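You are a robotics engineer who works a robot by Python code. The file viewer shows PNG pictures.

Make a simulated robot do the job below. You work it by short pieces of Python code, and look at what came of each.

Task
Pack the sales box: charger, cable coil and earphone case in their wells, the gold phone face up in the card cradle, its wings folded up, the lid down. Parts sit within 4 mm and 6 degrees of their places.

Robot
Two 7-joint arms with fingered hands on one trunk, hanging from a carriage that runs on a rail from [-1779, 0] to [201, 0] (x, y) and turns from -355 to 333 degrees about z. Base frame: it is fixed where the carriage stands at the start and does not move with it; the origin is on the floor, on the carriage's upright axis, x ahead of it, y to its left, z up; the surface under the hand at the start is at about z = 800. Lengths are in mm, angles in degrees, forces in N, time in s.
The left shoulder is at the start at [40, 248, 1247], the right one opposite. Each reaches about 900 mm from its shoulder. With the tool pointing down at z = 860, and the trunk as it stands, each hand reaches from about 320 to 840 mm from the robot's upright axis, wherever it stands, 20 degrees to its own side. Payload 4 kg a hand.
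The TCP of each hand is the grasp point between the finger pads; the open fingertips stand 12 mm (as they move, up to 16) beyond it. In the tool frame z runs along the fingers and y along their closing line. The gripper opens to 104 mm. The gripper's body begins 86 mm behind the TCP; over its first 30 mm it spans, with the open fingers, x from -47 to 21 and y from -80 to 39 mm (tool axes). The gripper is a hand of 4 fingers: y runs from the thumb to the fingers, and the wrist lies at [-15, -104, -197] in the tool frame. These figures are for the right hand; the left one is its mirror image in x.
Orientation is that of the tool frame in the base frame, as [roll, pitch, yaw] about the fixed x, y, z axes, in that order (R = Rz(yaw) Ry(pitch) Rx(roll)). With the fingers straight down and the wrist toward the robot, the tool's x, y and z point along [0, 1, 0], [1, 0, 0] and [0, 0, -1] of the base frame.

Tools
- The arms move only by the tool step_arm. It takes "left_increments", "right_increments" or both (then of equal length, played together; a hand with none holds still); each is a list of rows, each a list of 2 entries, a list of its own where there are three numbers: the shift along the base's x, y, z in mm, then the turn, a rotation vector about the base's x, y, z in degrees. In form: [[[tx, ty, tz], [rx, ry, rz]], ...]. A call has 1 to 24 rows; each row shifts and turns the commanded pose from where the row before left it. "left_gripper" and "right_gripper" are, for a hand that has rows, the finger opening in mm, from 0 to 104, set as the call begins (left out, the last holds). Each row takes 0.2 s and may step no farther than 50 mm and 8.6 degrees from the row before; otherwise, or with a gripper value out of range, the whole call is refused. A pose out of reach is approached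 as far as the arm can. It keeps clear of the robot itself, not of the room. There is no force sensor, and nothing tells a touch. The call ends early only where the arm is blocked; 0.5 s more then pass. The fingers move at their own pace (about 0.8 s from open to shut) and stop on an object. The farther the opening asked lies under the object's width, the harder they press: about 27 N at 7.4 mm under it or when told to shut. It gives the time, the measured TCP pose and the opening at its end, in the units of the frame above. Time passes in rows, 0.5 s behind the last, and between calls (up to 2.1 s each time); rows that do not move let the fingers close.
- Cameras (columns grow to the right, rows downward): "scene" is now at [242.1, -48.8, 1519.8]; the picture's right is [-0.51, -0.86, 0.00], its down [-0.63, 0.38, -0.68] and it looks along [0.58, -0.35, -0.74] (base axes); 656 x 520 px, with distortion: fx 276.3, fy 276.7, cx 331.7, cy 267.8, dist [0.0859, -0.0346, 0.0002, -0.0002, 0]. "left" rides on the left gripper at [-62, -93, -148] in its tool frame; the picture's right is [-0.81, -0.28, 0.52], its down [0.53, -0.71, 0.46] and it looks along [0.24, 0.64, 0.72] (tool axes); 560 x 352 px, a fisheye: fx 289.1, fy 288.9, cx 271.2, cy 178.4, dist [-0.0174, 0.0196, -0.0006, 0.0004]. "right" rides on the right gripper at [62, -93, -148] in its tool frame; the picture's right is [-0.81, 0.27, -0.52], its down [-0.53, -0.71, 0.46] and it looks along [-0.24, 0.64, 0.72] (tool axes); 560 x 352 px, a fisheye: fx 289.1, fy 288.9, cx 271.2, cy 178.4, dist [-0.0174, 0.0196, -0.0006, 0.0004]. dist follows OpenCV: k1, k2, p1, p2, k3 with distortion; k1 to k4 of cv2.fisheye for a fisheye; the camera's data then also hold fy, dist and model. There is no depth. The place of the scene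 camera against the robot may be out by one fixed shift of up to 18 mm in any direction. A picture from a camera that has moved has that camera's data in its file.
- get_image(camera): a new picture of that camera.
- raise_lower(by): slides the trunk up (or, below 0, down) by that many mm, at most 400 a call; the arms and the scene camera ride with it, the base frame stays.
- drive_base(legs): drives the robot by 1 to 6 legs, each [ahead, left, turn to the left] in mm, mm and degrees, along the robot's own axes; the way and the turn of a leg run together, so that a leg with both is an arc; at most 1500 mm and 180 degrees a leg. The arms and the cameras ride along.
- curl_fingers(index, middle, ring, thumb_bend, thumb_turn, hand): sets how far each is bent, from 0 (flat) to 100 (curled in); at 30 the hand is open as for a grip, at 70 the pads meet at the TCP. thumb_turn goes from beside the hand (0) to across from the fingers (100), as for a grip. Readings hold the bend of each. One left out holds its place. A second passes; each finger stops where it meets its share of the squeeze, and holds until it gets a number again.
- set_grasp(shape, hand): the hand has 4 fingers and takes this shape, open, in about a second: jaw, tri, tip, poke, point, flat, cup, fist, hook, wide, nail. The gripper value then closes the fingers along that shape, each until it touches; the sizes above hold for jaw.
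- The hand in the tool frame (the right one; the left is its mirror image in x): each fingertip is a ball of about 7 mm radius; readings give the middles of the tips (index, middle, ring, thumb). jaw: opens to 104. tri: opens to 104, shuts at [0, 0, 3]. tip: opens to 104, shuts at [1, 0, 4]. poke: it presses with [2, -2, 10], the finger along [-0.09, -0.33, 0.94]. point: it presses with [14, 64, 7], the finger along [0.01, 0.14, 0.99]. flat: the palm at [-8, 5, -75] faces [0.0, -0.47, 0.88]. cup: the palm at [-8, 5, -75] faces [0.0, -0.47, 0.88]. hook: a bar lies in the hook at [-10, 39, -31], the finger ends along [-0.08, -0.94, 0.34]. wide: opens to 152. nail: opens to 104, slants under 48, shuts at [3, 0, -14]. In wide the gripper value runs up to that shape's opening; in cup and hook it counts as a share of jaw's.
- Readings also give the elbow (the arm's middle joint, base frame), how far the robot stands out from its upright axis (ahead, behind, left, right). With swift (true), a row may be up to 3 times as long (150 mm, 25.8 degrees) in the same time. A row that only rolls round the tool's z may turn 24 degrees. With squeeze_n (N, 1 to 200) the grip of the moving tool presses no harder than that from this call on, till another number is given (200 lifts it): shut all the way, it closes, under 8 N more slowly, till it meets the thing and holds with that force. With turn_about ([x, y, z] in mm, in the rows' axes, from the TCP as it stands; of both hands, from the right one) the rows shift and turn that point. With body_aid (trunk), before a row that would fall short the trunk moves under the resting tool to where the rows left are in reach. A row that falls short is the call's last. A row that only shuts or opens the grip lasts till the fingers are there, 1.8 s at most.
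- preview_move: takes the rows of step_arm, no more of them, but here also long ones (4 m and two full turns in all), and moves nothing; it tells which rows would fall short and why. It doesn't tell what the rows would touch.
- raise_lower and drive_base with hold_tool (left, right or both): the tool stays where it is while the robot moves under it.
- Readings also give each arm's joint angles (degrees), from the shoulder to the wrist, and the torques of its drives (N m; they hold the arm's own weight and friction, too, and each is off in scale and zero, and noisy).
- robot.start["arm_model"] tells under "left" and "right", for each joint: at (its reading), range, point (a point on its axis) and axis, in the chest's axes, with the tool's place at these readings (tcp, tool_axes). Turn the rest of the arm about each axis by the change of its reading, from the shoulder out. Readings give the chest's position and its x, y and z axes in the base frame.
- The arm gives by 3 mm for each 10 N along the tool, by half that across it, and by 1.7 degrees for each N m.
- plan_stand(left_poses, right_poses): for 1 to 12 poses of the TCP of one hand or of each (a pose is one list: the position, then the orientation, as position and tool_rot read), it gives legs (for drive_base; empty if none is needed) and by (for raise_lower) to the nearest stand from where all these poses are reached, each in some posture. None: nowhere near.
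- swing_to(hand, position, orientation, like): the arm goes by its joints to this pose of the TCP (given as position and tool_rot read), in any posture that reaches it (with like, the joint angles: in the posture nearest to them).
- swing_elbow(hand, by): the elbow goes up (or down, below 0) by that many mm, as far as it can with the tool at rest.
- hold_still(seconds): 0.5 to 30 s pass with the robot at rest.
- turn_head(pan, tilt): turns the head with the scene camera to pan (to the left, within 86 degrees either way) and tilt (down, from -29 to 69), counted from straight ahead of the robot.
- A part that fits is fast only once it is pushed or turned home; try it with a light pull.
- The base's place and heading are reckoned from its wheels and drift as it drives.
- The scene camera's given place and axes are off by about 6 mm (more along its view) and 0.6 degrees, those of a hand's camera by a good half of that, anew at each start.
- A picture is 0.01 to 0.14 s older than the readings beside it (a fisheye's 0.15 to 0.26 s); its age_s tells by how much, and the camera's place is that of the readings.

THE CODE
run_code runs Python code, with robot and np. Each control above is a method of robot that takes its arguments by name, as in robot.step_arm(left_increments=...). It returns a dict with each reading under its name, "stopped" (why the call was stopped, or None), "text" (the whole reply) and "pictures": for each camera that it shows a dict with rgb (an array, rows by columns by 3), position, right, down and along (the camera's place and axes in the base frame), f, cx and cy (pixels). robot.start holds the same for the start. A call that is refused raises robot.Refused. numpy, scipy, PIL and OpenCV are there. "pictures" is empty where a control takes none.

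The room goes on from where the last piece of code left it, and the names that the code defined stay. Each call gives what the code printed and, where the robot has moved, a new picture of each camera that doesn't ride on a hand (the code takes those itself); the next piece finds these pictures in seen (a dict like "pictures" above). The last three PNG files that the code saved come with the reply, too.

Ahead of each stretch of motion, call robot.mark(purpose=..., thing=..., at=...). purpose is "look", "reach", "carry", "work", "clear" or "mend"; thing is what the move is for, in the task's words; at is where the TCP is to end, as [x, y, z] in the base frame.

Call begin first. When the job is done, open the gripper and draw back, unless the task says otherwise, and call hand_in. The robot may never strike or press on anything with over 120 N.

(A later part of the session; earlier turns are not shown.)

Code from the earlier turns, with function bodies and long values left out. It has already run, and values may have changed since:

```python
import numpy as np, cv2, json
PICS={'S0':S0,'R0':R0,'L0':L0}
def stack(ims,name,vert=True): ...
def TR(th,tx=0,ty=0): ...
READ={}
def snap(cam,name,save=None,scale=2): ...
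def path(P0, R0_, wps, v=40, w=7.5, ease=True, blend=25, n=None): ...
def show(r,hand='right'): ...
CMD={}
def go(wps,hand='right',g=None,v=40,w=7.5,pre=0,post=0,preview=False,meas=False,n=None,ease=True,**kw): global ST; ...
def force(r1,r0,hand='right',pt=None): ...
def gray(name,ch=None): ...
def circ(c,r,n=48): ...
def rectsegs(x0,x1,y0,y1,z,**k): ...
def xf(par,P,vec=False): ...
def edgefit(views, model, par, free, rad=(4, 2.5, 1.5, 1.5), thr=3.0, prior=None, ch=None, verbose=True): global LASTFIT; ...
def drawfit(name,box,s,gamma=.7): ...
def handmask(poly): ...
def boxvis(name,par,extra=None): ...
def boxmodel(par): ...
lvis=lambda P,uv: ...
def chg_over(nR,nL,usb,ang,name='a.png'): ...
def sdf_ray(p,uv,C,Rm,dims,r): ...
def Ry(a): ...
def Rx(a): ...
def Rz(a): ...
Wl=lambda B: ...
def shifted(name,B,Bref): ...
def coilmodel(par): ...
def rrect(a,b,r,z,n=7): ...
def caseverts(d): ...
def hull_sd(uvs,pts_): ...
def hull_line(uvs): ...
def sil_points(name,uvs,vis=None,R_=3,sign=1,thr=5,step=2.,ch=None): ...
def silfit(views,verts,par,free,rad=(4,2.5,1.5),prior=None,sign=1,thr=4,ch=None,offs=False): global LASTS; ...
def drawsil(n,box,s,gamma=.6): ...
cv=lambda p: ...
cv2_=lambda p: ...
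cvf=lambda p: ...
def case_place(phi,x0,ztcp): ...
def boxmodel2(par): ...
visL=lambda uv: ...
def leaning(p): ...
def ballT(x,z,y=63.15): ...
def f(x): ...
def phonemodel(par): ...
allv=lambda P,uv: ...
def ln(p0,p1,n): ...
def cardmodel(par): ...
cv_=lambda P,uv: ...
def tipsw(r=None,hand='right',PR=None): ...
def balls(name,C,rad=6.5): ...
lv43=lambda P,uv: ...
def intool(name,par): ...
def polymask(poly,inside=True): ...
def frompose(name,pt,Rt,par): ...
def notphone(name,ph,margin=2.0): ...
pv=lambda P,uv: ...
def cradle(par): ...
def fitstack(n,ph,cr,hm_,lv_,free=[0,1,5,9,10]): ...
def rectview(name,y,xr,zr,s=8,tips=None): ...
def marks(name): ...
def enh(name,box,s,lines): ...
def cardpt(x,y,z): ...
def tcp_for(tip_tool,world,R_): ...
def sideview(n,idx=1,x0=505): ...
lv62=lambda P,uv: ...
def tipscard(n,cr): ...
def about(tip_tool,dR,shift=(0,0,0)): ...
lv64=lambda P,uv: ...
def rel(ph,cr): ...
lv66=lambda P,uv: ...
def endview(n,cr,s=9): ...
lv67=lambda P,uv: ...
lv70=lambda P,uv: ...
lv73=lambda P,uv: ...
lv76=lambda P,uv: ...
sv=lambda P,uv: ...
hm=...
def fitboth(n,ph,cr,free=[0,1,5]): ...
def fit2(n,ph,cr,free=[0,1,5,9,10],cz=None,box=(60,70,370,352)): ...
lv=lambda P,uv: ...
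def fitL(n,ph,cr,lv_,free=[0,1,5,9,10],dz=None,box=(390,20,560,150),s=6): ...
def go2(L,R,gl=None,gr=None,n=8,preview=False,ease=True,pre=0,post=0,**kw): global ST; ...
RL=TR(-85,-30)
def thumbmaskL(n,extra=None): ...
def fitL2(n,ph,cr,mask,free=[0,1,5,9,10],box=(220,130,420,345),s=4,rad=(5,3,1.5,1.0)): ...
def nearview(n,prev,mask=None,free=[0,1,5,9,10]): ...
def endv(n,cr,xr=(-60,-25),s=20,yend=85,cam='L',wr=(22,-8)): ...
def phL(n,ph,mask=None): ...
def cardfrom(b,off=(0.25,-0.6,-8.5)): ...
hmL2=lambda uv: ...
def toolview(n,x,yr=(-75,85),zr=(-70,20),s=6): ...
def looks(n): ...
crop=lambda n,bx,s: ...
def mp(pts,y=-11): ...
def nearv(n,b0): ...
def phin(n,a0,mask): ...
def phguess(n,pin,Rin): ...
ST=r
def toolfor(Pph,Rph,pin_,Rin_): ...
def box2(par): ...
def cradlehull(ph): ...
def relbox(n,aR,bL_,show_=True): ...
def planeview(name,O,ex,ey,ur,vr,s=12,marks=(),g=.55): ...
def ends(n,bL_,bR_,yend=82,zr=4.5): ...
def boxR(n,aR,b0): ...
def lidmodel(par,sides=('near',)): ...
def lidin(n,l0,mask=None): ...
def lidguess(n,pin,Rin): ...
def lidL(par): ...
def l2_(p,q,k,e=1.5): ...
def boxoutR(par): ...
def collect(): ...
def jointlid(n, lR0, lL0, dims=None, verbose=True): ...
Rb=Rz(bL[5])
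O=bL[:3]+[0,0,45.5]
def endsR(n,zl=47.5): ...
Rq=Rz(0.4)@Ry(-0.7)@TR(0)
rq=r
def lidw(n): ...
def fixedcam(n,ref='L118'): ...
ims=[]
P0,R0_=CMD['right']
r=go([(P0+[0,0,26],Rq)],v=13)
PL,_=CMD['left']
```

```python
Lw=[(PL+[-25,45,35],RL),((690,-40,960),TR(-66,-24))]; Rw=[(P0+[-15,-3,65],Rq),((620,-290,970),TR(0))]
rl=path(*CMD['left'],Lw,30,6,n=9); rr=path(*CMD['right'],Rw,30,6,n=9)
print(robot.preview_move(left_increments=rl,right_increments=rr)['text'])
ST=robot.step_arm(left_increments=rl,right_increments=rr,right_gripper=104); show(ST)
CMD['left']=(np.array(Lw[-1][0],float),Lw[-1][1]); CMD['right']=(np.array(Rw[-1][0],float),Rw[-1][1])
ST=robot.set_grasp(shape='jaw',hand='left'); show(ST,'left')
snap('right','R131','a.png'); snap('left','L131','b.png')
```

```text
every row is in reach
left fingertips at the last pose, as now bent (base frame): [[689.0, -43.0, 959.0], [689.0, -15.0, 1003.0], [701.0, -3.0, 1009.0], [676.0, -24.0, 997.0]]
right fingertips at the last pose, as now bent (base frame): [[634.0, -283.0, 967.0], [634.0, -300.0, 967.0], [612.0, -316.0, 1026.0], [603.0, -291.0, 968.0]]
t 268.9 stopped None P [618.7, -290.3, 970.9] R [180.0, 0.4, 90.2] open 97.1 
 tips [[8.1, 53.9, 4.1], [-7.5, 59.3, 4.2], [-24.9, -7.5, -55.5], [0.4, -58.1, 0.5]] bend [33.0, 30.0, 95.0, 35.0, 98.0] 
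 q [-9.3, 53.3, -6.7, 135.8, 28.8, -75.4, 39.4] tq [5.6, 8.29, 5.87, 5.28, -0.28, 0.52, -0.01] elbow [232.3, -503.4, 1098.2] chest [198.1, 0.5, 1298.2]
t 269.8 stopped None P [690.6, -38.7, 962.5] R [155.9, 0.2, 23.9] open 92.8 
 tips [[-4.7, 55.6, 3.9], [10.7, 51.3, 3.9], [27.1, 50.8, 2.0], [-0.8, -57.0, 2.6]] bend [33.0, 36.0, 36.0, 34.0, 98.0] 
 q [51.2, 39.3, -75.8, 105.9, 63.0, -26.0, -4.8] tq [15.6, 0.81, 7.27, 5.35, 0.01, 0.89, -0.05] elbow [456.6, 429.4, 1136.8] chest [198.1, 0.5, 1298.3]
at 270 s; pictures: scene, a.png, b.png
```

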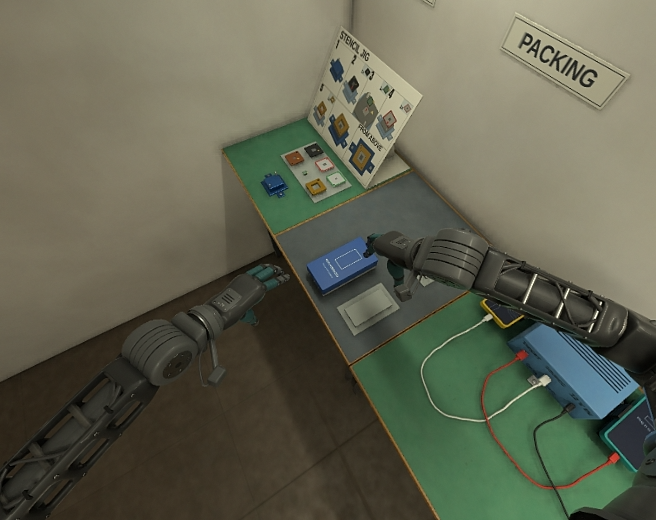

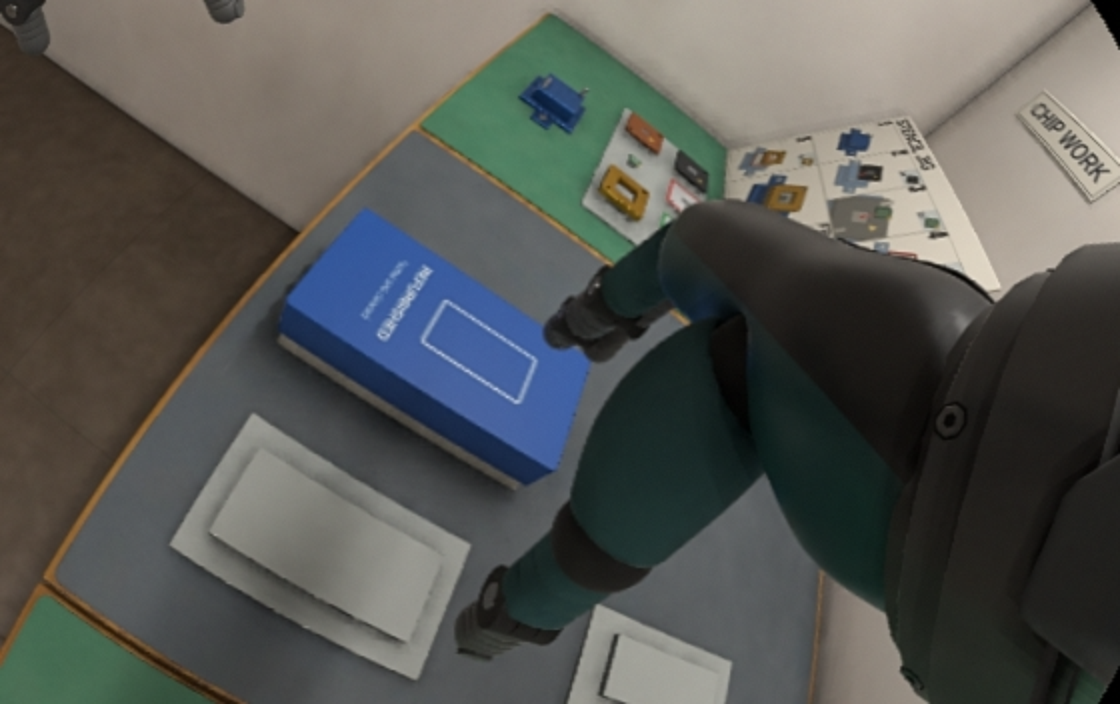

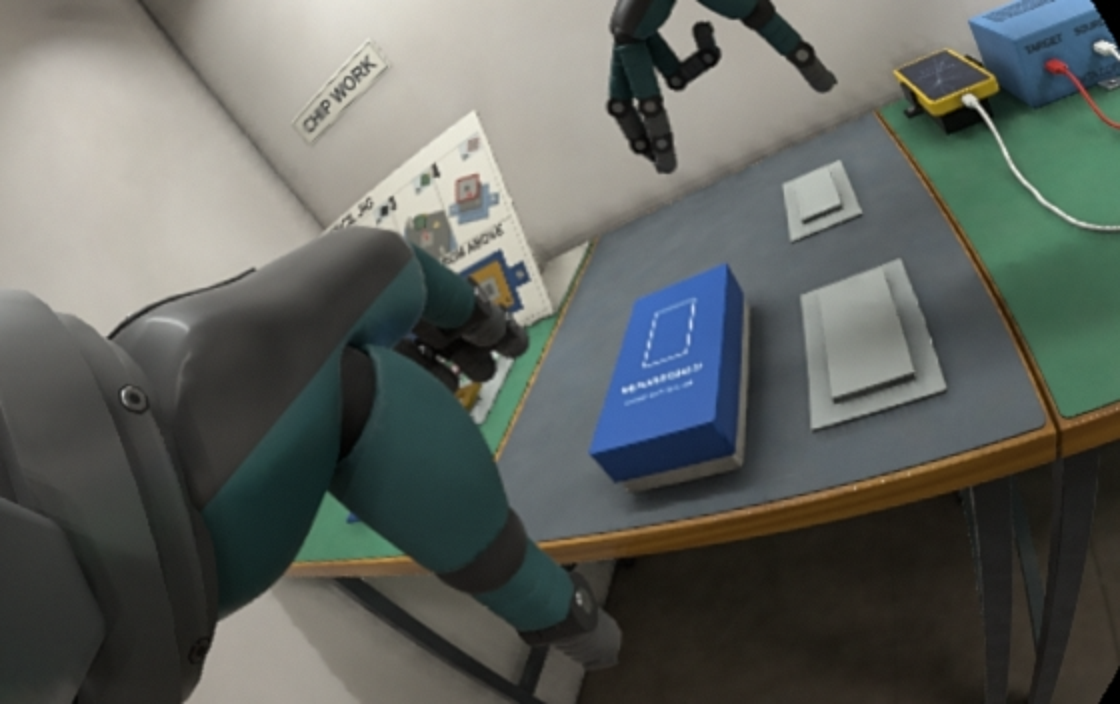

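```python
l=edgefit({'R131':lambda P,uv:hm(uv)},lidmodel,np.r_[738,-260,817,0,0,0.3,92,182.3,31],[0,1,2,3,4,5],rad=(5,3,1.5,1.0),ch=(-1,0,1.5))
Rl_=Rz(l[5]); planeview('R131',np.r_[l[:2],l[2]-15.7]+Rl_@[-44.5,0,0],Rl_[:,1],np.array([0,0,1.]),(-100,100),(55,-10),7).save('a.png')
```

```text
fit [ 742.95 -260.95  814.14   -0.69   -1.64   -0.14   92.    182.3    31.  ] n [174] med 0.1
at 270 s; pictures: a.png
```

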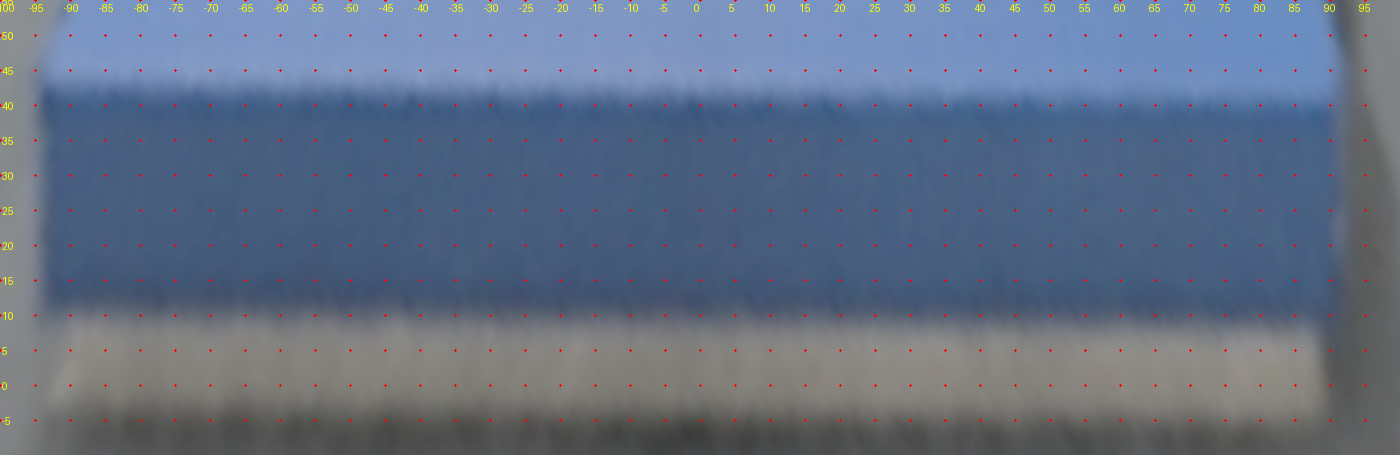

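Request:
hand_in()

```text
Handed in.
```

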